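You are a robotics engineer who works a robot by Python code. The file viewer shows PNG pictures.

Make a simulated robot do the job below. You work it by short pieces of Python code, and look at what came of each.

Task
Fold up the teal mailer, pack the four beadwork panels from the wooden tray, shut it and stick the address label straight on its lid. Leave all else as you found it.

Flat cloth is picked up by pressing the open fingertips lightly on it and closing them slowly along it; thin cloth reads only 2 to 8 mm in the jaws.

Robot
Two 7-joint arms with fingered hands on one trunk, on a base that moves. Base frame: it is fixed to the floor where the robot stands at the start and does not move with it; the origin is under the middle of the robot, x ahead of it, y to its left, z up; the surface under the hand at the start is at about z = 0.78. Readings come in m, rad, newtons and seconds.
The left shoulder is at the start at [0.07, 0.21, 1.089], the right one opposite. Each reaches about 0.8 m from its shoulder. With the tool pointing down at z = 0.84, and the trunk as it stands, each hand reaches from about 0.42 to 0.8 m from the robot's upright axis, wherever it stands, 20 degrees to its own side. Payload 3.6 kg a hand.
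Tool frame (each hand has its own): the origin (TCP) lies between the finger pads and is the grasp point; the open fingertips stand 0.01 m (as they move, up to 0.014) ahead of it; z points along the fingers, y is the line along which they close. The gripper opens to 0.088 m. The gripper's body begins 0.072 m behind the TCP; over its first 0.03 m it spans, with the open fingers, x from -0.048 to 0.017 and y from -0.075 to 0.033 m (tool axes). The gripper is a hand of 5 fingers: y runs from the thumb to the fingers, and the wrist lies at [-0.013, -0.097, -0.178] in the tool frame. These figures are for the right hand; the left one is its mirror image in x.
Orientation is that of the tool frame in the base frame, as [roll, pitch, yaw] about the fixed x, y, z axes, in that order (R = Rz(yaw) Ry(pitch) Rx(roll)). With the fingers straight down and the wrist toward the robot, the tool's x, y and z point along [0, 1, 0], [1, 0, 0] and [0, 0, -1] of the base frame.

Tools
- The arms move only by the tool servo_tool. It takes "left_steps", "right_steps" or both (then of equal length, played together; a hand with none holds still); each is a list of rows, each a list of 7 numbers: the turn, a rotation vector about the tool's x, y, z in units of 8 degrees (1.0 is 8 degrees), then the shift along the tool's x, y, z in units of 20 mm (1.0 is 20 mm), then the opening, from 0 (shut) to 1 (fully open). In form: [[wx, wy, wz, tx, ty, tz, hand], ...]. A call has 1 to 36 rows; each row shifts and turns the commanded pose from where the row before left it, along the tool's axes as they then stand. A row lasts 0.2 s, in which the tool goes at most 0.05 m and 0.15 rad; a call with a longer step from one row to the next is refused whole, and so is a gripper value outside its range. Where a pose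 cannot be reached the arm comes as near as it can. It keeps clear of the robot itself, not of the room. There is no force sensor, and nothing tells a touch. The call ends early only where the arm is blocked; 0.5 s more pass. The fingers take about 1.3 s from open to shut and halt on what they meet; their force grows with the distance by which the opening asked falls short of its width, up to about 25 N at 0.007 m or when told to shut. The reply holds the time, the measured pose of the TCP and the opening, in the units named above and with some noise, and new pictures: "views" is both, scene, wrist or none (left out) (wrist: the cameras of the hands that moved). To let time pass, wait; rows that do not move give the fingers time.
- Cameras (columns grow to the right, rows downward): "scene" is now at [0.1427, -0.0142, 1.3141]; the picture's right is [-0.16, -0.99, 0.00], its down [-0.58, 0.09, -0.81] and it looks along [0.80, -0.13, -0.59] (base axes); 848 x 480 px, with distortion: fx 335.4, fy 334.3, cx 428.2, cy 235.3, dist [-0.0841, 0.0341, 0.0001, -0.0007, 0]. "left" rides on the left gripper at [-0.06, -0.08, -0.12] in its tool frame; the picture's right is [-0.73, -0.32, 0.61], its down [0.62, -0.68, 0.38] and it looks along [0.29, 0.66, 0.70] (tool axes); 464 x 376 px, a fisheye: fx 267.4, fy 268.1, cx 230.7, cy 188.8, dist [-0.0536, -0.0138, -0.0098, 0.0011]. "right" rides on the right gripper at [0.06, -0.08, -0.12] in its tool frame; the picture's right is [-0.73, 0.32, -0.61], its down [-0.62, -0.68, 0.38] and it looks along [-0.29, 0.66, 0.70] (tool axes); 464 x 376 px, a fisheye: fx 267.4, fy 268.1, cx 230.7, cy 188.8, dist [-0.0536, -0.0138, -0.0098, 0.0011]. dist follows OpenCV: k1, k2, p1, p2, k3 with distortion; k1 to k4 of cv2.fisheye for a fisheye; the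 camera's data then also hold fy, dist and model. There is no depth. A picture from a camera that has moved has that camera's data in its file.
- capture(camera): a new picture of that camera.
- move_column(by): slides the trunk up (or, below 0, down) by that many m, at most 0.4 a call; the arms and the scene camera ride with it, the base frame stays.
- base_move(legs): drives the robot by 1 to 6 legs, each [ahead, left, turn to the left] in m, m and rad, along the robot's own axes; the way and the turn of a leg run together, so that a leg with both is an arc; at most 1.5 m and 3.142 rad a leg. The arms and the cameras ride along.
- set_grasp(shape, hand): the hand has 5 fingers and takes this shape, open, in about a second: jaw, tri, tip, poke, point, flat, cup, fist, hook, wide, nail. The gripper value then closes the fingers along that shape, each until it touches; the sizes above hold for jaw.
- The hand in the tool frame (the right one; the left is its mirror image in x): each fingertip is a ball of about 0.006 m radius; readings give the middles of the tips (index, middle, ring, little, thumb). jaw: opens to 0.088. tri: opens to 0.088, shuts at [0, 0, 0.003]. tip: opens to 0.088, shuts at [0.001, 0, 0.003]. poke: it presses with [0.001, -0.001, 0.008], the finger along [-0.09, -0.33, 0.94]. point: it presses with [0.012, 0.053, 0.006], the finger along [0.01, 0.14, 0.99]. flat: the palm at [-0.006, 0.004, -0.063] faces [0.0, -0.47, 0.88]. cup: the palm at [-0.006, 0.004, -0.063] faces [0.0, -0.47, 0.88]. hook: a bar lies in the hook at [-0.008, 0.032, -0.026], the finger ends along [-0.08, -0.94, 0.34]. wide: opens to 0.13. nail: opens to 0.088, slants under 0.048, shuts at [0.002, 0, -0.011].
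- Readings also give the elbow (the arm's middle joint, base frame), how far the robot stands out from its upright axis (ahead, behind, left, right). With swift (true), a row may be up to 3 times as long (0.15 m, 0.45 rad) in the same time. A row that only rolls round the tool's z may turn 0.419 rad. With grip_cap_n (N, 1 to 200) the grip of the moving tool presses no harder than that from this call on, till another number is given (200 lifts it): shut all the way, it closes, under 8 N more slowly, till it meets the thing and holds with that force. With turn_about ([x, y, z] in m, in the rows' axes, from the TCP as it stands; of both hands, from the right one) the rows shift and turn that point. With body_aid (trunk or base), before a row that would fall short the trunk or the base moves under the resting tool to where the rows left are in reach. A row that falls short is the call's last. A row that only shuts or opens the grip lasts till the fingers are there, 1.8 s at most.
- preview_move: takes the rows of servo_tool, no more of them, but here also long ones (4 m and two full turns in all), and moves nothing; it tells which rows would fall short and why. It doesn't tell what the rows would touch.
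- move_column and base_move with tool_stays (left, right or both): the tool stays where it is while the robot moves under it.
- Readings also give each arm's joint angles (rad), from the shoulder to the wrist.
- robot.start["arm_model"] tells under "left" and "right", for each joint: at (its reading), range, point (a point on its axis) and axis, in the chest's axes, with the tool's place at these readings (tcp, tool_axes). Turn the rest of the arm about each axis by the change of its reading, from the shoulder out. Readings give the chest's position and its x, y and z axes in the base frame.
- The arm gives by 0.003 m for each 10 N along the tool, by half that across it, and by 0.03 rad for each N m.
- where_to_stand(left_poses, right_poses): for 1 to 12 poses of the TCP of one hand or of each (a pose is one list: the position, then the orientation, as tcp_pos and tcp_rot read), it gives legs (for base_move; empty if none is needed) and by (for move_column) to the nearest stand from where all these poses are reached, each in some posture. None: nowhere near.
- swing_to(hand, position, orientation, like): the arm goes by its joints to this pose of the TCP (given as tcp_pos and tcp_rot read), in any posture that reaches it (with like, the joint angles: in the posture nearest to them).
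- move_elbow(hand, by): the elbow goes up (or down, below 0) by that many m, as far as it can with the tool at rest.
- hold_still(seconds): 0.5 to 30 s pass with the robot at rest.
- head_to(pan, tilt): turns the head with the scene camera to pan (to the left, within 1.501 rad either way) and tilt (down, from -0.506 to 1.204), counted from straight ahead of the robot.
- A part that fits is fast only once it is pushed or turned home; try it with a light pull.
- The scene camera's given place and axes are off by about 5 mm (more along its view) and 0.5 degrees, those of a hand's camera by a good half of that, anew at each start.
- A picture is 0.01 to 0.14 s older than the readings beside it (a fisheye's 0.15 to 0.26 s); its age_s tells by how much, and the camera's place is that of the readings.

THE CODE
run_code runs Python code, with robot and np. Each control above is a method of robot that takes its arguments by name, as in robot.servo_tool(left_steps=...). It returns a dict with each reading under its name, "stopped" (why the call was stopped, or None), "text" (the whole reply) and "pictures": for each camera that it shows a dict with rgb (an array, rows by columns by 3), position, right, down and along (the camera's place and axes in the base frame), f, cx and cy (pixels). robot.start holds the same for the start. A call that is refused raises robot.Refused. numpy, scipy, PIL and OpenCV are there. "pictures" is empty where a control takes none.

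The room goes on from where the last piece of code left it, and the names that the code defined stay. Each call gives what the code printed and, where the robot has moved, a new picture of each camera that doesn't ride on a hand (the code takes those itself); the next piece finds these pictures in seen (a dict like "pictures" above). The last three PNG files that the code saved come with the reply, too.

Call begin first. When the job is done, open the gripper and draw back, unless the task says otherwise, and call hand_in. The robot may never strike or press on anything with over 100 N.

Request:
begin()

```text
The code runs in /workdir/runs/start0.
time: 0.0
left_tcp_pos: [0.5227, 0.2205, 1.0247]
left_tcp_rot: [-3.14, 0.001, 1.57]
left_gripper_width: 0.0879
left_shape: jaw
left_fingertips: [[-0.0057, 0.0491, 0.0018], [0.0098, 0.0497, 0.003], [0.0231, 0.0499, 0.0], [0.0357, 0.0475, -0.0159], [0.0002, -0.0497, 0.0007]]
left_joint angles: [1.824, 1.03, -1.501, 2.002, 1.272, -1.412, 0.99]
left_elbow: [0.2485, 0.4574, 1.1374]
right_tcp_pos: [0.4977, -0.2582, 1.0583]
right_tcp_rot: [-3.141, 0.001, 1.572]
right_gripper_width: 0.0876
right_shape: jaw
right_fingertips: [[0.0046, 0.0486, 0.0016], [-0.0094, 0.0498, 0.003], [-0.023, 0.0505, -0.0001], [-0.0367, 0.0478, -0.0154], [-0.0003, -0.0503, 0.0005]]
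right_joint angles: [2.035, 1.143, -1.62, 2.028, -1.735, 1.412, -2.243]
right_elbow: [0.2101, -0.4786, 1.1581]
trunk travel left (down, up): [-0.625, 0.315]
robot x, y, heading: [-0.0002, -0.0003, 0.0]
stands out: [0.587, 0.267, 0.524, 0.544]
chest position: [0.0028, -0.0004, 1.0894]
chest axes: [[1.0, 0.0, -0.0025], [0.0, 1.0, 0.0001], [0.0025, -0.0001, 1.0]]
head pan, tilt: [-0.157, 0.623]
at 0 s; pictures: scene
```

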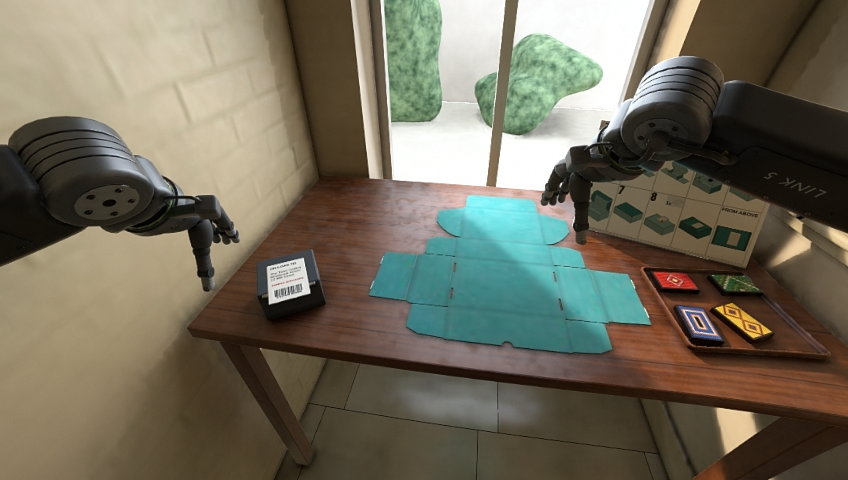

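```python
import numpy as np, cv2
from PIL import Image
print(robot.start.keys())
print(robot.start['arm_model'])
p=robot.start['pictures']['scene']
print({k:v for k,v in p.items() if k!='rgb'})
im=Image.fromarray(p['rgb'])
im.crop((340,160,700,380)).resize((1440,880),Image.LANCZOS).save('a.png')
im.crop((560,100,848,380)).resize((1152,1120),Image.LANCZOS).save('b.png')
print([m for m in dir(robot) if not m.startswith('_')])
```

```text
dict_keys(['stopped', 'text', 'time', 'left_tcp_pos', 'left_tcp_rot', 'left_gripper_width', 'left_shape', 'left_fingertips', 'left_joint angles', 'left_elbow', 'right_tcp_pos', 'right_tcp_rot', 'right_gripper_width', 'right_shape', 'right_fingertips', 'right_joint angles', 'right_elbow', 'trunk travel left (down, up)', 'robot x, y, heading', 'stands out', 'chest position', 'chest axes', 'head pan, tilt', 'pictures', 'arm_model'])
{'left': {'at': [1.82369, 1.0294, -1.50186, 2.00137, 1.27217, -1.41232, 0.98908], 'range': [[-1.15192, 2.96706], [-0.40143, 2.56563], [-2.56563, 2.56563], [0.03491, 2.51327], [-2.86234, 2.86234], [-1.41372, 1.41372], [-3.00197, 3.00197]], 'point': [[0.0672, 0.1425, 0.0003], [0.0672, 0.2104, 0.0003], [0.1131, 0.2893, 0.0123], [0.2438, 0.4584, 0.0484], [0.316, 0.3979, 0.0742], [0.4205, 0.2346, 0.1143], [0.4538, 0.2346, 0.0705]], 'axis': [[0.0, -1.0, 0.0001], [-0.2527, 0.0001, 0.9675], [-0.4987, -0.857, -0.1301], [0.3092, -0.0357, -0.9503], [-0.5278, 0.8248, -0.2027], [-0.6651, -0.5498, -0.5053], [-0.6049, 0.0, 0.7963]], 'slides': [False, False, False, False, False, False, False], 'tcp': [0.5181, 0.222, -0.0631], 'tool_axes': [[-0.0002, 1.0, -0.0002], [1.0, 0.0002, 0.0039], [0.0039, -0.0002, -1.0]]}, 'right': {'at': [2.03575, 1.14389, -1.61967, 2.0286, -1.73486, 1.41232, -2.2424], 'range': [[-1.15192, 2.96706], [-0.40143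, 2.56563], [-2.56563, 2.56563], [0.03491, 2.51327], [-2.86234, 2.86234], [-1.41372, 1.41372], [-3.00197, 3.00197]], 'point': [[0.0672, -0.1422, 0.0003], [0.0672, -0.2102, 0.0003], [0.1012, -0.2939, 0.0175], [0.2049, -0.4773, 0.0683], [0.2797, -0.4237, 0.1008], [0.3955, -0.2706, 0.1495], [0.4287, -0.2706, 0.1057]], 'axis': [[0.0, -1.0, 0.0001], [0.4507, -0.0001, -0.8927], [0.3697, -0.9102, 0.1868], [-0.4105, 0.0203, 0.9116], [0.5844, 0.7733, 0.2459], [-0.6236, 0.6218, -0.4737], [0.605, 0.0001, -0.7962]], 'slides': [False, False, False, False, False, False, False], 'tcp': [0.493, -0.258, -0.028], 'tool_axes': [[-0.0004, 1.0, -0.0002], [1.0, 0.0004, 0.004], [0.004, -0.0002, -1.0]]}}
{'position': array([ 0.1427, -0.0142,  1.3141]), 'right': array([-1.556e-01, -9.878e-01,  3.000e-04]), 'down': array([-0.5789,  0.091 , -0.8103]), 'along': array([ 0.8004, -0.1262, -0.586 ]), 'f': 335.4, 'cx': 428.2, 'cy': 235.3, 'fy': 334.3, 'dist': array([-0.0841,  0.0341,  0.0001, -0.0007,  0.    ]), 'model': 'radial', 'age_s': 0.022}
['Refused', 'start']
at 0 s; pictures: a.png, b.png
```

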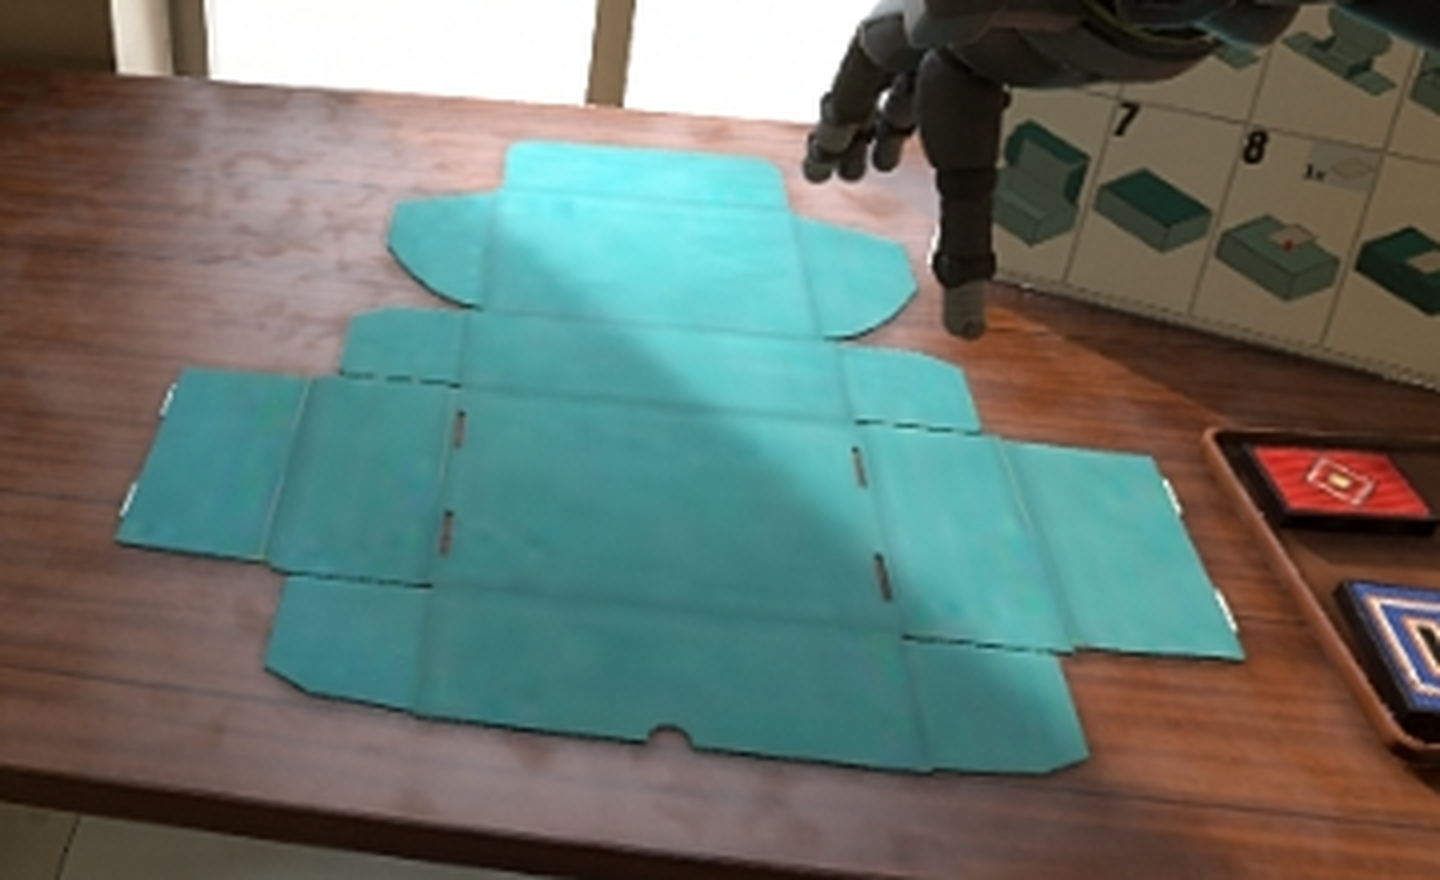

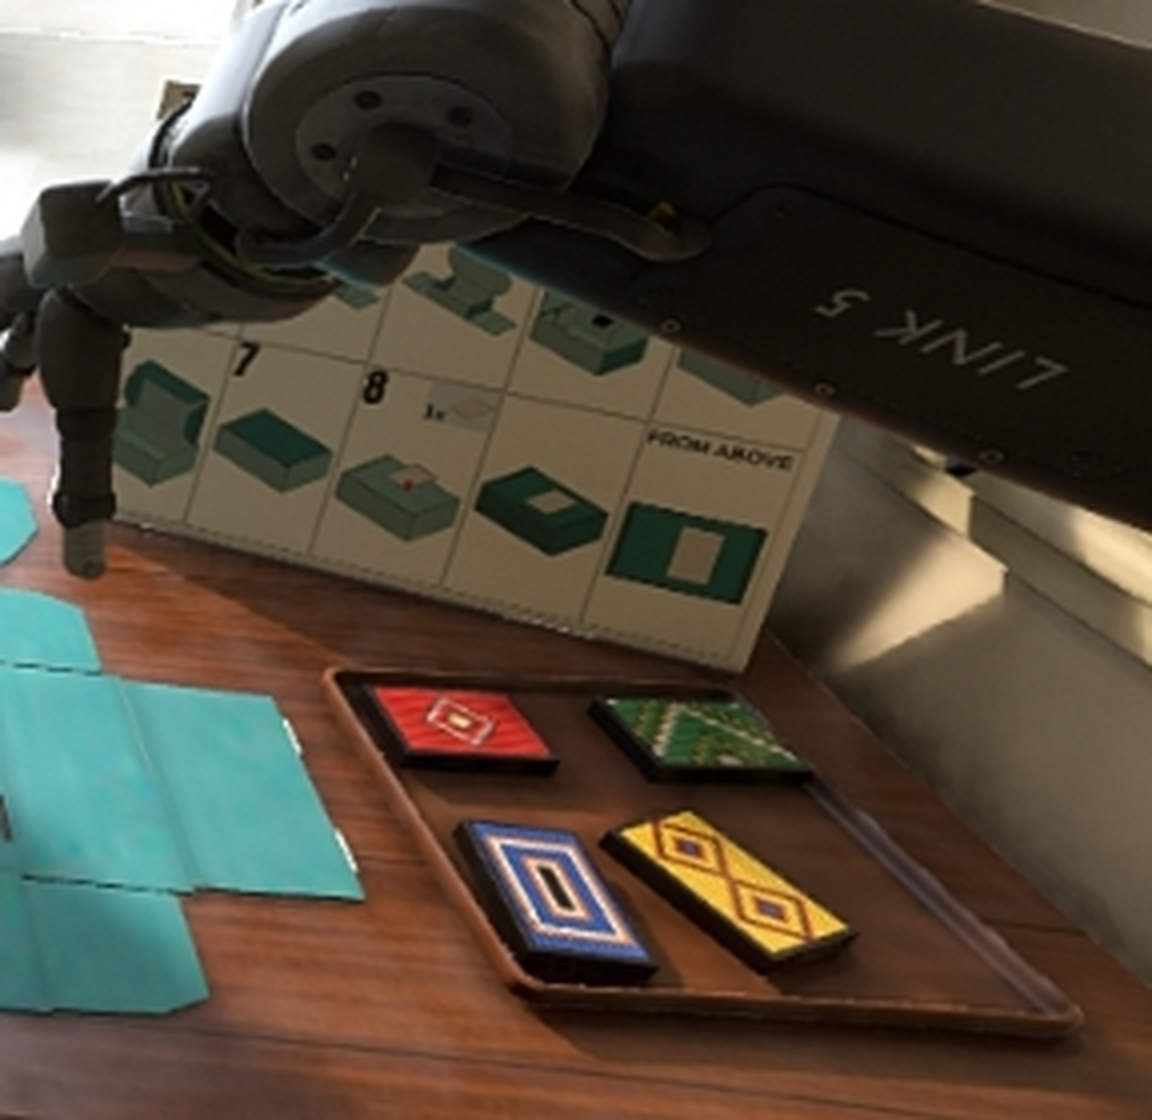

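```python
lib = r'''
import numpy as np, cv2
from PIL import Image, ImageDraw
from scipy.spatial.transform import Rotation as Ro, Slerp
np.set_printoptions(precision=4,suppress=True,linewidth=160)
S={}
def upd(r):
    for k,v in r.items():
        if k not in('pictures','text'): S[k]=v
    S['pics']=r.get('pictures',{}); S['text']=r.get('text','')
    return r
def pose(h):
    return np.array(S[h+'_tcp_pos'],float), Ro.from_euler('xyz',S[h+'_tcp_rot']).as_matrix()
def unproj(p,uv):
    uv=np.array(uv,float).reshape(-1,1,2)
    K=np.array([[p['f'],0,p['cx']],[0,p.get('fy',p['f']),p['cy']],[0,0,1]])
    if p['model']=='radial':
        n=cv2.undistortPointsIter(uv,K,np.array(p['dist'],float),None,None,(cv2.TERM_CRITERIA_COUNT|cv2.TERM_CRITERIA_EPS,100,1e-9))
    else:
        n=cv2.fisheye.undistortPoints(uv,K,np.array(p['dist'],float)[:4])
    n=n.reshape(-1,2)
    d=n[:,:1]*np.array(p['right'])+n[:,1:2]*np.array(p['down'])+np.array(p['along'])
    return d/np.linalg.norm(d,axis=1,keepdims=True)
def onz(p,uv,z):
    d=unproj(p,uv); o=np.array(p['position'])
    return o+d*((z-o[2])/d[:,2:3])
def onplane(p,uv,p0,n):
    d=unproj(p,uv); o=np.array(p['position']); n=np.array(n,float)
    return o+d*((np.dot(np.array(p0)-o,n))/(d@n))[:,None]
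def proj(p,X):
    X=np.array(X,float).reshape(-1,3)-np.array(p['position'])
    x=X@np.array(p['right']); y=X@np.array(p['down']); z=X@np.array(p['along'])
    k=np.array(p['dist'],float)
    if p['model']=='radial':
        a=x/z;b=y/z;r2=a*a+b*b
        s=1+k[0]*r2+k[1]*r2**2+k[4]*r2**3
        a2=a*s+2*k[2]*a*b+k[3]*(r2+2*a*a); b2=b*s+k[2]*(r2+2*b*b)+2*k[3]*a*b
    else:
        r=np.hypot(x,y)+1e-12; t=np.arctan2(r,z)
        td=t*(1+k[0]*t**2+k[1]*t**4+k[2]*t**6+k[3]*t**8)
        a2=td*x/r;b2=td*y/r
    return np.stack([p['f']*a2+p['cx'],p.get('fy',p['f'])*b2+p['cy']],1)
def tri(ps,uvs):
    A=np.zeros((3,3));b=np.zeros(3);L=[]
    for p,uv in zip(ps,uvs):
        d=unproj(p,[uv])[0];o=np.array(p['position']);M=np.eye(3)-np.outer(d,d);A+=M;b+=M@o;L.append((M,o))
    X=np.linalg.solve(A,b)
    return X,[float(np.linalg.norm(M@(X-o))) for M,o in L]
def cap(c):
    r=robot.capture(camera=c)
    return r['pictures'][c]
def save(p,name,box=None,s=2,gamma=1.0,pts=None,grid=0):
    a=p['rgb'] if isinstance(p,dict) else p
    if gamma!=1: a=(255*(a/255.)**gamma).astype(np.uint8)
    im=Image.fromarray(a)
    if box is None: box=(0,0,im.width,im.height)
    box=[int(b) for b in box]
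    im=im.crop(box).resize((int((box[2]-box[0])*s),int((box[3]-box[1])*s)),Image.BICUBIC)
    d=ImageDraw.Draw(im)
    if grid:
        for x in range((box[0]//grid+1)*grid,box[2],grid):
            X=(x+.5-box[0])*s; d.line([(X,0),(X,8)],fill=(255,255,0)); d.text((X+2,8),str(x),fill=(255,255,0))
        for y in range((box[1]//grid+1)*grid,box[3],grid):
            Y=(y+.5-box[1])*s; d.line([(0,Y),(8,Y)],fill=(255,255,0)); d.text((10,Y-4),str(y),fill=(255,255,0))
    if pts is not None:
        for u,v in proj(p,pts):
            X=(u+.5-box[0])*s;Y=(v+.5-box[1])*s
            d.ellipse([X-2,Y-2,X+2,Y+2],outline=(255,0,0))
    if name: im.save(name)
    return im
def ortho(p,z,x0,x1,y0,y1,res=0.0005,name=None,gamma=1.0,grid=0.05,pts=None):
    xs=np.arange(x1,x0,-res); ys=np.arange(y1,y0,-res)
    X,Y=np.meshgrid(xs,ys,indexing='ij')
    uv=proj(p,np.stack([X.ravel(),Y.ravel(),np.full(X.size,z)],1)).astype(np.float32)
    a=cv2.remap(p['rgb'],uv[:,0].reshape(X.shape),uv[:,1].reshape(X.shape),cv2.INTER_CUBIC)
    if gamma!=1: a=(255*(a/255.)**gamma).astype(np.uint8)
    im=Image.fromarray(a); d=ImageDraw.Draw(im)
    if grid:
        for x in np.arange(np.ceil(x0/grid)*grid,x1,grid):
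            r=(x1-x)/res; d.line([(0,r),(10,r)],fill=(255,255,0)); d.text((12,r-5),'%.2f'%x,fill=(255,255,0))
            for y in np.arange(np.ceil(y0/grid)*grid,y1,grid):
                c=(y1-y)/res; d.line([(c-2,r),(c+2,r)],fill=(255,255,0)); d.line([(c,r-2),(c,r+2)],fill=(255,255,0))
        for y in np.arange(np.ceil(y0/grid)*grid,y1,grid):
            c=(y1-y)/res; d.line([(c,0),(c,10)],fill=(255,255,0)); d.text((c+2,10),'%.2f'%y,fill=(255,255,0))
    if pts is not None:
        for q in pts:
            c=(y1-q[1])/res;r=(x1-q[0])/res; d.ellipse([c-2,r-2,c+2,r+2],outline=(255,0,0))
    if name: im.save(name)
    return im
def hcat(ims,name):
    W=sum(i.width for i in ims);H=max(i.height for i in ims)
    o=Image.new('RGB',(W,H));x=0
    for i in ims: o.paste(i,(x,0));x+=i.width
    o.save(name); return o
'''
open('lib.py','w').write(lib); exec(lib)
upd(robot.start)
P0=robot.start['pictures']['scene']
r=robot.capture(camera='left'); print(r.keys()); print(r['text'])
L=r['pictures']['left']; R=cap('right')
hcat([save(L,None,s=2),save(R,None,s=2)],'a.png')
ortho(P0,0.78,0.35,1.1,-0.8,0.45,res=0.001,name='b.png')
```

```text
dict_keys(['stopped', 'text', 'taken', 'pictures'])
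taken
at 0 s; pictures: a.png, b.png
```

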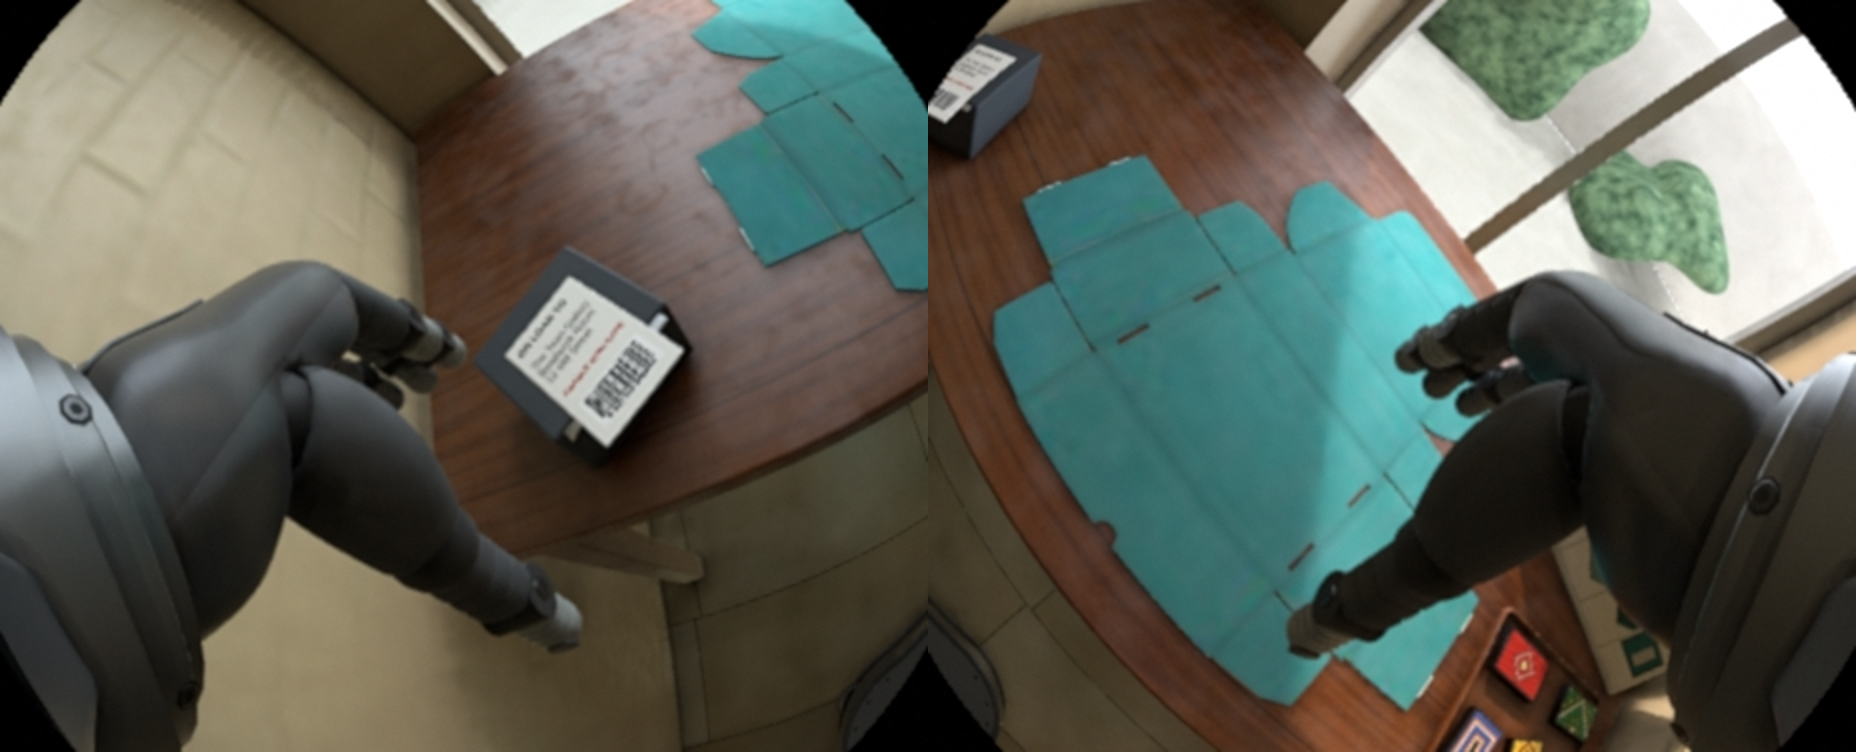

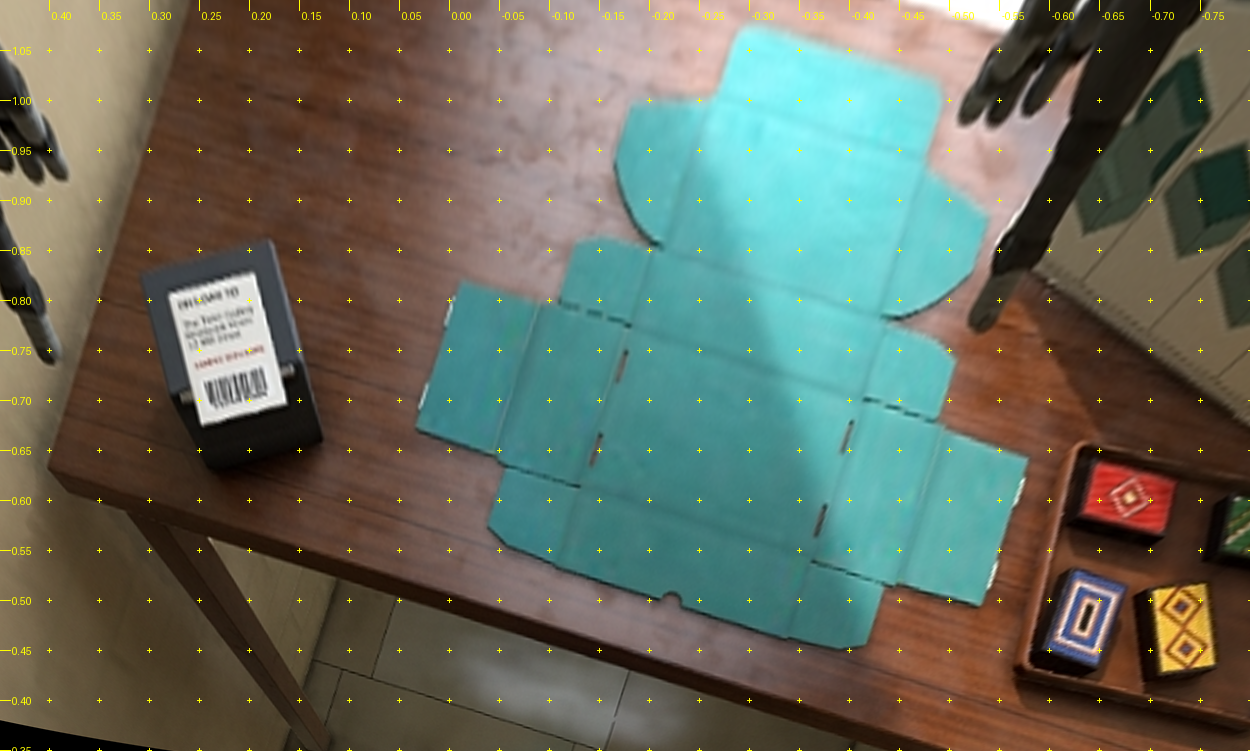

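```python
lib2 = r'''
CMD={}; GRIP={'left':1.0,'right':1.0}
def sync(h=None):
    for k in ([h] if h else ['left','right']): CMD[k]=pose(k)
def rz(a): return Ro.from_euler('z',a,degrees=True).as_matrix()
def ry(a): return Ro.from_euler('y',a,degrees=True).as_matrix()
def rx(a): return Ro.from_euler('x',a,degrees=True).as_matrix()
RD=np.array([[0,1,0],[1,0,0],[0,0,-1.]])
def ang(A,B): return np.linalg.norm(Ro.from_matrix(A.T@B).as_rotvec())
def rows_from(start,poses):
    p,R=start; rows=[]
    for q,Q,g in poses:
        w=Ro.from_matrix(R.T@Q).as_rotvec()/np.radians(8); t=R.T@(q-p)/0.02
        rows.append([*map(float,w),*map(float,t),float(np.clip(g,0,1))]); p,R=q,Q
    return rows
def densify(hs,wps,step,rstep):
    # wps: dict h -> list of (p,R,g) of equal length
    out={h:[] for h in hs}; cur={h:(CMD[h][0],CMD[h][1],GRIP[h]) for h in hs}
    for i in range(len(wps[hs[0]])):
        n=1; tg={}
        for h in hs:
            w=list(wps[h][i])+[None]*3
            q=cur[h][0] if w[0] is None else np.array(w[0],float); Q=cur[h][1] if w[1] is None else w[1]; g=cur[h][2] if w[2] is None else w[2]
            tg[h]=(q,Q,g)
            n=max(n,int(np.ceil(np.linalg.norm(q-cur[h][0])/step-1e-6)),int(np.ceil(ang(cur[h][1],Q)/rstep-1e-6)))
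        for h in hs:
            p,R,g0=cur[h]; q,Q,g=tg[h]; v=Ro.from_matrix(R.T@Q).as_rotvec()
            for k in range(1,n+1):
                s=k/n; out[h].append((p+(q-p)*s,R@Ro.from_rotvec(v*s).as_matrix(),g0+(g-g0)*s))
            cur[h]=tg[h]
    return out
def move(left=None,right=None,step=0.03,rstep=0.12,views='none',quiet=False,**kw):
    wps={h:w for h,w in(('left',left),('right',right)) if w is not None}; hs=list(wps)
    D=densify(hs,wps,step,rstep); N=len(D[hs[0]]); ok=True
    for a in range(0,N,36):
        args={h+'_steps':rows_from(CMD[h],D[h][a:a+36]) for h in hs}
        r=upd(robot.servo_tool(views=views,**args,**kw))
        for h in hs:
            q,Q,g=D[h][a:a+36][-1]; CMD[h]=(q,Q); GRIP[h]=g
        if r['stopped'] or 'short' in r['text']:
            print('!!',r['stopped'],'|',[l for l in r['text'].split('\n') if not l.startswith(('left_','right_','chest','head','stands','robot x','trunk tr','time'))]); ok=False
            break
    if not quiet or not ok:
        for h in hs:
            p,R=pose(h); print(h,'t=%.1f'%S['time'],p,'err mm',np.round((p-CMD[h][0])*1000,1),'deg',np.round(np.degrees(Ro.from_matrix(R@CMD[h][1].T).as_rotvec()),1),'w',S[h+'_gripper_width'])
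    if not ok:
        for h in hs: sync(h)
    return ok
def prev(left=None,right=None):
    wps={h:w for h,w in(('left',left),('right',right)) if w is not None}; hs=list(wps)
    D=densify(hs,wps,10,10)
    r=robot.preview_move(**{h+'_steps':rows_from(CMD[h],D[h]) for h in hs}); print(r['text']); return r
def eul(R): return [float(a) for a in Ro.from_matrix(R).as_euler('xyz')]
'''
open('lib2.py','w').write(lib2); exec(lib2)
sync()
prev(right=[([0.45,-0.25,0.9],RD)])
prev(right=[([0.45,-0.15,0.9],ry(-30)@RD)])
```

```text
every row is in reach
right fingertips at the last pose, as now bent (base frame): [[0.499, -0.245, 0.899], [0.5, -0.259, 0.898], [0.5, -0.273, 0.901], [0.498, -0.286, 0.917], [0.4, -0.25, 0.9]]
right hand would fall short: row 1 (row 1: joint 4 at its end (1 is at the shoulder); short by 0.061 m and 0.175 rad; the last pose is in reach with the trunk moved by 0.05 m; with body_aid the robot looks for a place from which the rows are in reach)
right fingertips at the last pose, as now bent (base frame): [[0.493, -0.145, 0.924], [0.495, -0.159, 0.923], [0.493, -0.173, 0.926], [0.483, -0.186, 0.939], [0.407, -0.15, 0.875]]
at 0 s; pictures: scene
```

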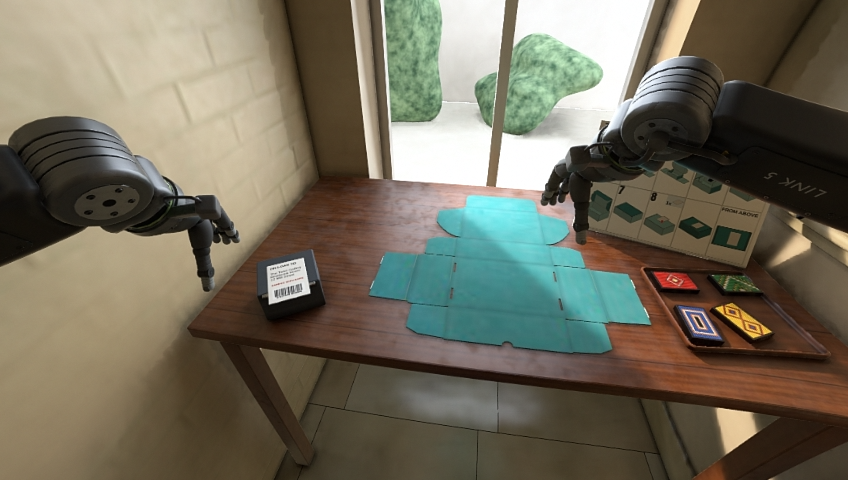

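```python
move(right=[([0.45,-0.25,0.88],RD)])
print(S['text'])
r=upd(robot.head_to(pan=-0.8,tilt=0.5)); P1=r['pictures']['scene']
save(P1,'a.png',box=(270,120,600,340),s=4.5,gamma=0.7)
```

```text
right t=2.4 [ 0.451  -0.2477  0.8805] err mm [1.  2.3 0.5] deg [-0.1  0.   0.1] w 0.0875
time: 2.4
left_tcp_pos: [0.5228, 0.2205, 1.0246]
left_tcp_rot: [-3.14, 0.001, 1.57]
left_gripper_width: 0.0879
left_shape: jaw
left_fingertips: [[-0.0057, 0.0491, 0.0018], [0.0098, 0.0497, 0.003], [0.0231, 0.0499, 0.0], [0.0357, 0.0475, -0.0159], [0.0002, -0.0497, 0.0007]]
left_joint angles: [1.82, 1.03, -1.503, 2.002, 1.271, -1.41, 0.99]
left_elbow: [0.2477, 0.4563, 1.1358]
right_tcp_pos: [0.451, -0.2477, 0.8805]
right_tcp_rot: [-3.141, 0.001, 1.572]
right_gripper_width: 0.0875
right_shape: jaw
right_fingertips: [[0.0046, 0.0486, 0.0016], [-0.0094, 0.0498, 0.003], [-0.023, 0.0505, -0.0001], [-0.0367, 0.0478, -0.0154], [-0.0003, -0.0503, 0.0005]]
right_joint angles: [1.817, 1.272, -1.962, 2.337, -2.243, 1.134, -1.899]
right_elbow: [0.1831, -0.4991, 1.1083]
right joints allow a turn about the tool's z of: [1.571, -0.698]
trunk travel left (down, up): [-0.625, 0.315]
robot x, y, heading: [-0.0002, -0.0003, 0.0]
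stands out: [0.587, 0.267, 0.524, 0.564]
chest position: [0.0028, -0.0008, 1.0902]
chest axes: [[1.0, 0.0, -0.0024], [0.0, 1.0, 0.0002], [0.0024, -0.0002, 1.0]]
head pan, tilt: [-0.157, 0.623]
at 4 s; pictures: scene, a.png
```

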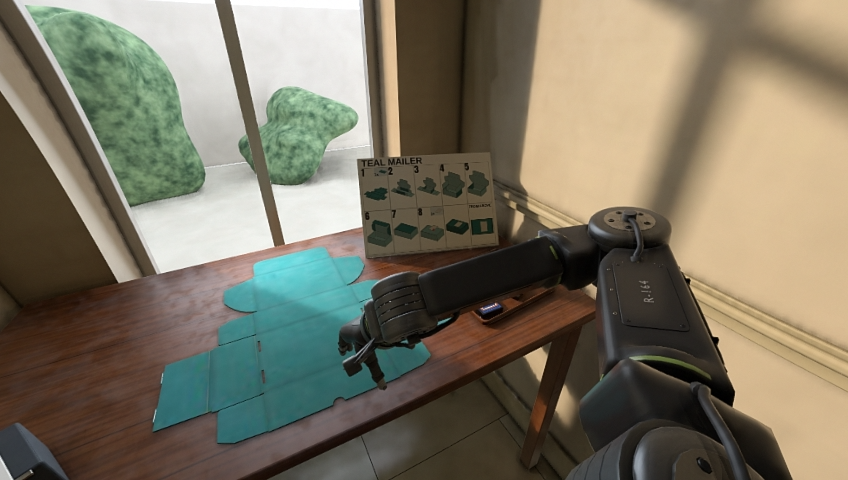

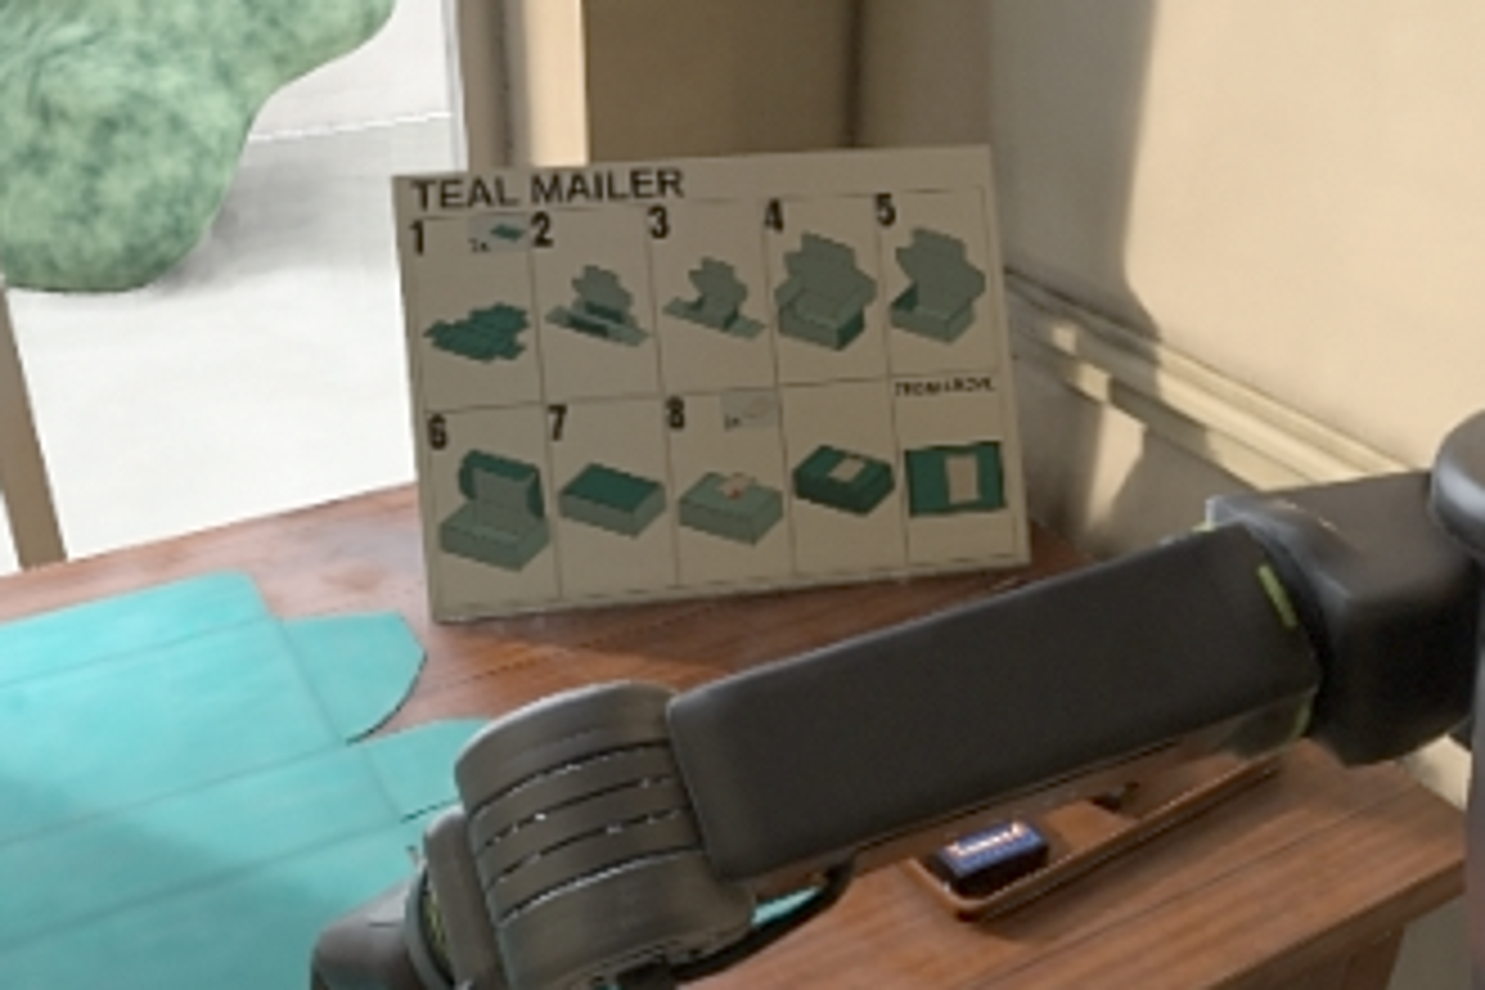

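```python
r=upd(robot.head_to(pan=-1.3,tilt=0.9)); P2=r['pictures']['scene']
r=upd(robot.head_to(pan=1.1,tilt=0.9)); P3=r['pictures']['scene']
r=upd(robot.head_to(pan=-0.2,tilt=1.2)); P4=r['pictures']['scene']
save(P2,'a.png',s=1.5,grid=50);save(P3,'b.png',s=1.5,grid=50)
print(onz(P1,[[366,258],[499,245],[597,301],[499,236]],0.78))
print(onz(P0,[[188,329],[320,177],[800,409]],0.78))
```

```text
[[ 0.8493 -0.55    0.78  ]
 [ 0.605  -0.8981  0.78  ]
 [ 0.2638 -0.8349  0.78  ]
 [ 0.6393 -0.9495  0.78  ]]
[[ 0.6281  0.3987  0.78  ]
 [ 1.2911  0.2023  0.78  ]
 [ 0.3005 -0.6521  0.78  ]]
at 10 s; pictures: scene, a.png, b.png
```

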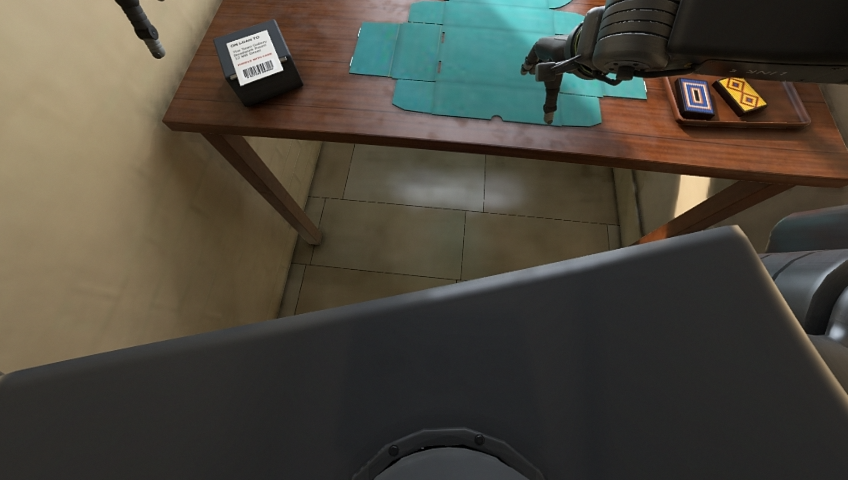

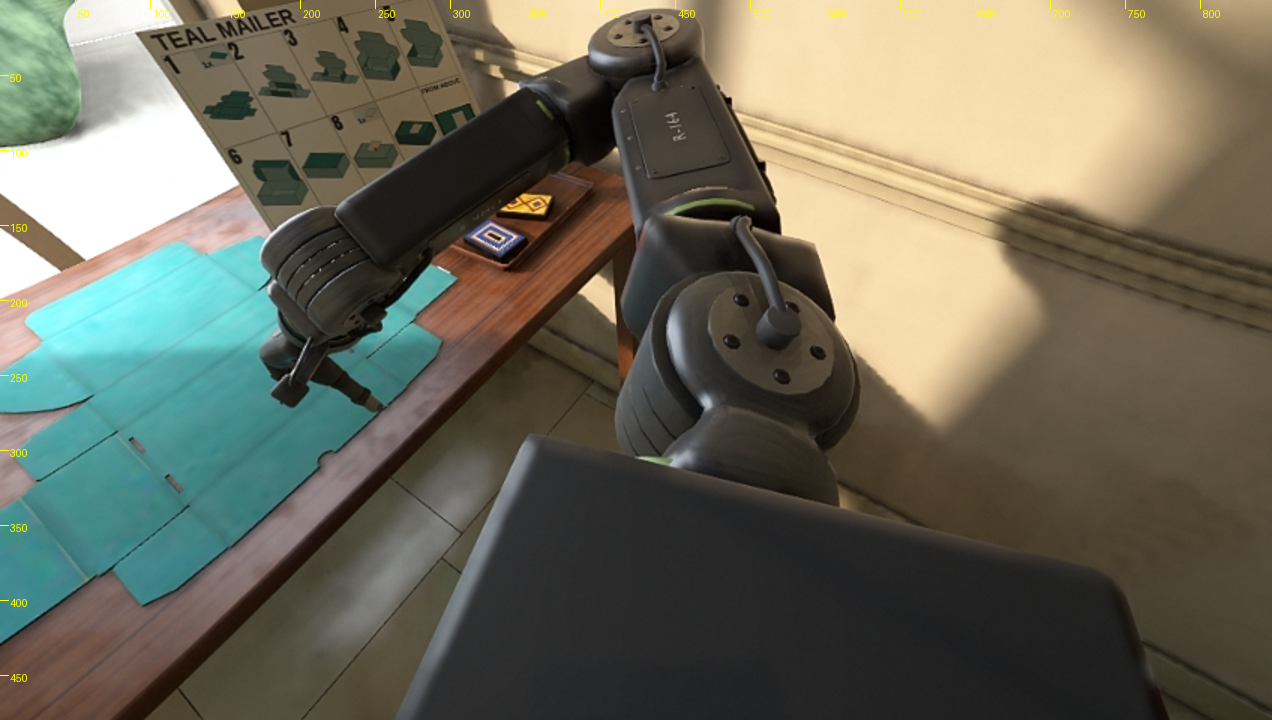

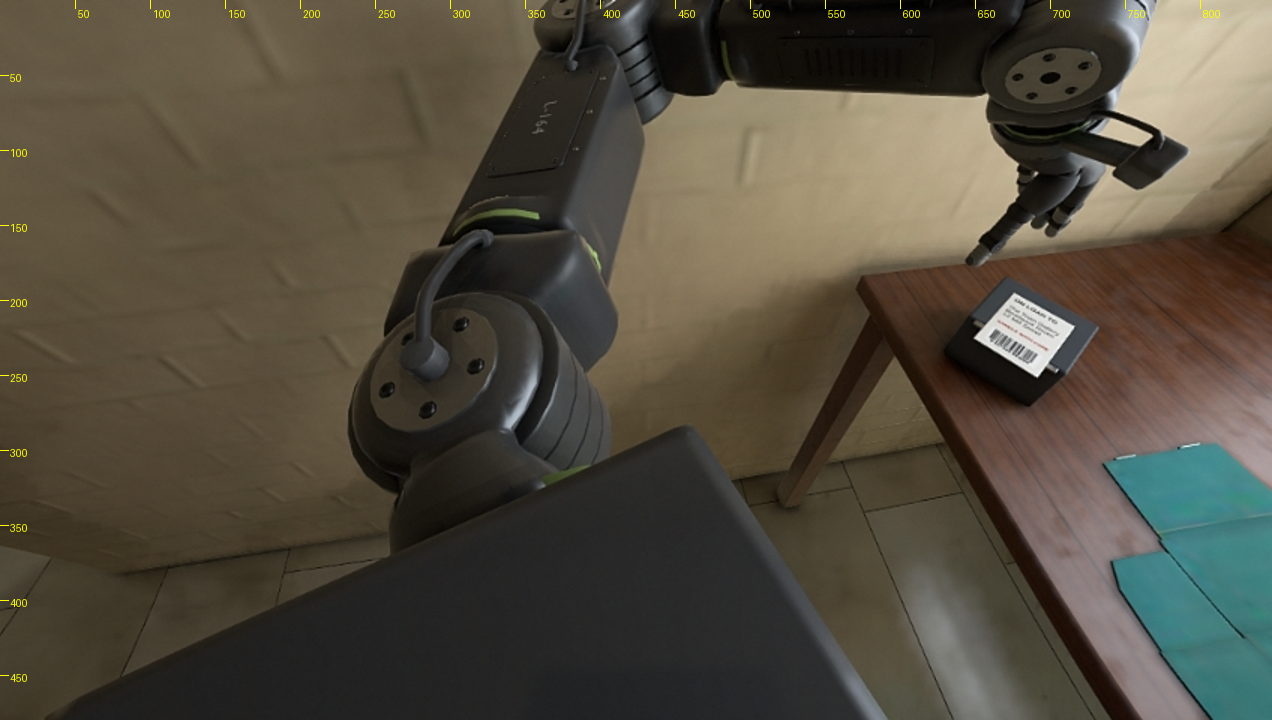

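```python
A=onz(P0,[[188,329]],0.78)[0];B=onz(P1,[[597,301]],0.78)[0]
d=A-B; print(np.degrees(np.arctan2(-d[0],d[1])),np.linalg.norm(d))
TH=-16.5; RT=rz(TH)
def T(X): return np.array(X)@RT
print('left wall floor',T(onz(P3,np.array([[130,573],[380,535],[745,478],[940,443]])/1.5,0)))
print('right wall floor',T(onz(P2,np.array([[530,345],[600,385],[1145,640],[1265,705]])/1.5,0)))
print('table',T(onz(P0,[[188,329],[320,177],[800,409]],0.78)),T(B))
print('card',T(onz(P1,[[366,258],[499,245]],0.78)))
print('mailer corners',T(onz(P0,[[447.5,306.5],[566,320],[455,256],[554,266]],0.782)))
# triangulate slots
for uv0,uvR,uvL in [((451.7,293.2),((1133-928)/2,334/2),(892/2,167/2)),((455,267),((1207-928)/2,293/2),(843/2,111/2))]:
    print(tri([P0,R,L],[uv0,uvR,uvL]))
print(tri([P0,R],[(560.5,304.2),((1301-928)/2,557/2)]))
```

```text
-16.45564056198749 1.2862414466332024
left wall floor [[-1.1536  0.6365  0.    ]
 [-0.5331  0.627   0.    ]
 [ 0.447   0.6122  0.    ]
 [ 1.0481  0.6032  0.    ]]
right wall floor [[ 0.9662 -0.7513  0.    ]
 [ 0.6756 -0.7423  0.    ]
 [-0.8225 -0.8169  0.    ]
 [-1.0143 -0.8111  0.    ]]
table [[ 0.489   0.5607  0.78  ]
 [ 1.1805  0.5607  0.78  ]
 [ 0.4733 -0.5399  0.78  ]] [ 0.49   -0.7256  0.78  ]
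card [[ 0.9706 -0.2861  0.78  ]
 [ 0.8352 -0.6893  0.78  ]]
mailer corners [[ 0.6221  0.0497  0.782 ]
 [ 0.6149 -0.1932  0.782 ]
 [ 0.7914  0.0455  0.782 ]
 [ 0.784  -0.1964  0.782 ]]
(array([ 0.6372, -0.1401,  0.7883]), [0.004616204830316331, 0.001739959081401405, 0.0031020292062763776])
(array([ 0.7174, -0.1653,  0.7909]), [0.004277656189693004, 0.001740897436773639, 0.0029020369881122463])
(array([ 0.5643, -0.3561,  0.7983]), [0.0017425517957394133, 0.0017425517957393808])
at 10 s; pictures: none, as the robot has not moved
```

```python
move(right=[([0.48,-0.25,0.98],RD)],left=[([0.48,0.25,0.98],RD)])
r=upd(robot.base_move(legs=[[0,0,np.radians(-16.5)],[0.04,-0.075,0]])); print(r['text']); sync()
r=upd(robot.head_to(pan=0,tilt=0.8)); P5=r['pictures']['scene']
```

```text
left t=11.6 [0.4787 0.2521 0.9817] err mm [-1.3  2.1  1.7] deg [-0.1  0.1 -0. ] w 0.0879
right t=11.6 [ 0.4799 -0.2504  0.9792] err mm [-0.1 -0.4 -0.8] deg [-0.1  0.   0.1] w 0.0875
time: 14.3
left_tcp_pos: [0.5479, 0.0207, 0.9803]
left_tcp_rot: [-3.138, -0.001, 1.278]
left_gripper_width: 0.0879
left_shape: jaw
left_fingertips: [[-0.0057, 0.0491, 0.0018], [0.0098, 0.0497, 0.003], [0.0231, 0.0499, 0.0], [0.0357, 0.0475, -0.0159], [0.0002, -0.0497, 0.0007]]
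left_joint angles: [1.939, 1.225, -1.742, 2.208, 1.227, -1.286, 1.04]
left_elbow: [0.344, 0.3294, 1.1328]
right_tcp_pos: [0.4043, -0.4585, 0.9802]
right_tcp_rot: [-3.14, -0.001, 1.277]
right_gripper_width: 0.0875
right_shape: jaw
right_fingertips: [[0.0046, 0.0486, 0.0016], [-0.0094, 0.0498, 0.003], [-0.023, 0.0505, -0.0001], [-0.0367, 0.0478, -0.0154], [-0.0003, -0.0503, 0.0005]]
right_joint angles: [1.993, 1.211, -1.81, 2.204, -1.911, 1.264, -2.086]
right_elbow: [0.0601, -0.6049, 1.1399]
trunk travel left (down, up): [-0.627, 0.313]
robot x, y, heading: [0.0216, -0.0806, -0.288]
stands out: [0.544, 0.267, 0.557, 0.555]
chest position: [0.0186, -0.0811, 1.0916]
chest axes: [[0.9571, -0.2896, -0.0018], [0.2896, 0.9571, -0.0006], [0.0019, 0.0, 1.0]]
head pan, tilt: [-0.202, 1.199]
at 16 s; pictures: scene
```

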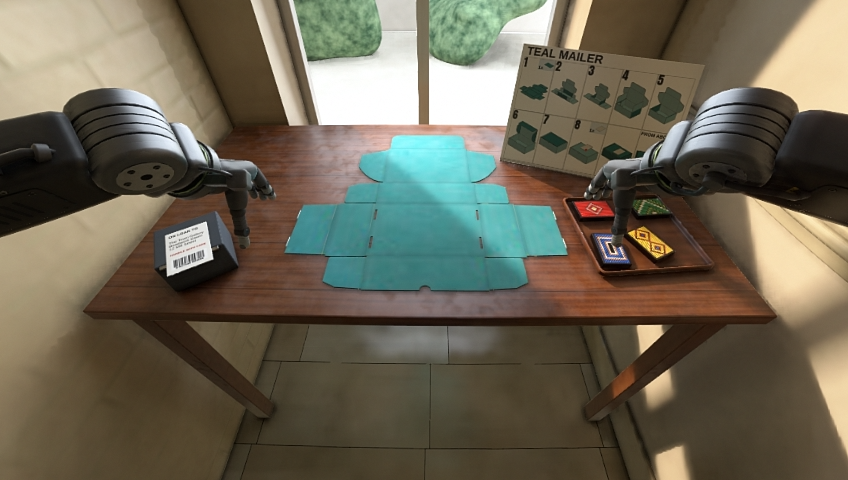

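```python
lib3 = r'''
RT=rz(-16.5); OT=np.array([0.0216,-0.0806,0.0])
def W(X): return (np.array(X,float)-OT)@RT
def Bs(X): return np.array(X,float)@RT.T+OT
def pose(h):
    return W(S[h+'_tcp_pos']), RT.T@Ro.from_euler('xyz',S[h+'_tcp_rot']).as_matrix()
CAL={'scene':np.zeros(6),'left':np.zeros(6),'right':np.zeros(6)}
def applycal(p,c=None):
    c=CAL[p['cam']] if c is None else c
    q=dict(p); o,M=p['raw']
    q['position']=o+M@c[:3]; M2=M@Ro.from_rotvec(c[3:6]).as_matrix()
    q['right'],q['down'],q['along']=M2.T
    return q
def conv(p,cam):
    q=dict(p); M=RT.T@np.stack([p['right'],p['down'],p['along']],1)
    u,_,vt=np.linalg.svd(M); q['raw']=(W(p['position']),u@vt); q['cam']=cam
    q['S']={k:v for k,v in S.items() if k not in('pics','text')}
    return applycal(q)
def cap(c):
    return conv(robot.capture(camera=c)['pictures'][c],c)
def tips(h):
    p,R=pose(h); return p+np.array(S[h+'_fingertips'])@R.T
def head(pan,tilt):
    r=upd(robot.head_to(pan=pan,tilt=tilt)); return conv(r['pictures']['scene'],'scene')
def swing(h,p,R,like=None):
    kw={} if like is None else {'like':[float(a) for a in like]}
    r=upd(robot.swing_to(hand=h,position=[float(a) for a in Bs(p)],orientation=eul(RT@R),**kw)); CMD[h]=(np.array(p,float),R)
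    print(r['stopped'],pose(h)[0],S[h+'_joint angles'])
def shape(h,s):
    r=upd(robot.set_grasp(shape=s,hand=h)); GRIP[h]=1.0; print(h,s,np.array(S[h+'_fingertips']).tolist())
def wait(t=0.5): upd(robot.hold_still(seconds=t))
def column(by):
    r=upd(robot.move_column(by=by)); sync(); print(r['stopped'],S['chest position'])
def st():
    for h in('left','right'): print(h,pose(h)[0],'q',S[h+'_joint angles'],'elb',W(S[h+'_elbow']),'w',S[h+'_gripper_width'])
'''
open('lib3.py','w').write(lib3); exec(lib3)
sync(); st()
P5=conv(P5,'scene')
ortho(P5,0.782,0.4,1.15,-0.7,0.65,res=0.001,name='a.png')
move(right=[([0.66,-0.42,0.97],rz(-15)@ry(-25)@RD)])
C1=cap('right'); save(C1,'b.png',s=3.5,gamma=0.7); st()
```

```text
left [0.4769 0.2465 0.9796] q [1.939, 1.225, -1.742, 2.208, 1.227, -1.286, 1.04] elb [0.1927 0.4847 1.1328] w 0.0879
right [ 0.4753 -0.2547  0.9796] q [1.993, 1.211, -1.81, 2.204, -1.911, 1.264, -2.086] elb [ 0.1858 -0.4918  1.1399] w 0.0875
right t=18.0 [ 0.6593 -0.4211  0.9722] err mm [-0.7 -1.1  2.2] deg [-0.1  0.1  0.3] w 0.0875
left [0.4767 0.2461 0.9798] q [1.932, 1.229, -1.747, 2.213, 1.216, -1.279, 1.045] elb [0.1904 0.4866 1.1356] w 0.0879
right [ 0.6593 -0.4211  0.9722] q [1.747, 1.129, -1.817, 1.557, -2.424, 0.75, -2.016] elb [ 0.2209 -0.4801  1.1205] w 0.0875
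at 18 s; pictures: scene, a.png, b.png
```

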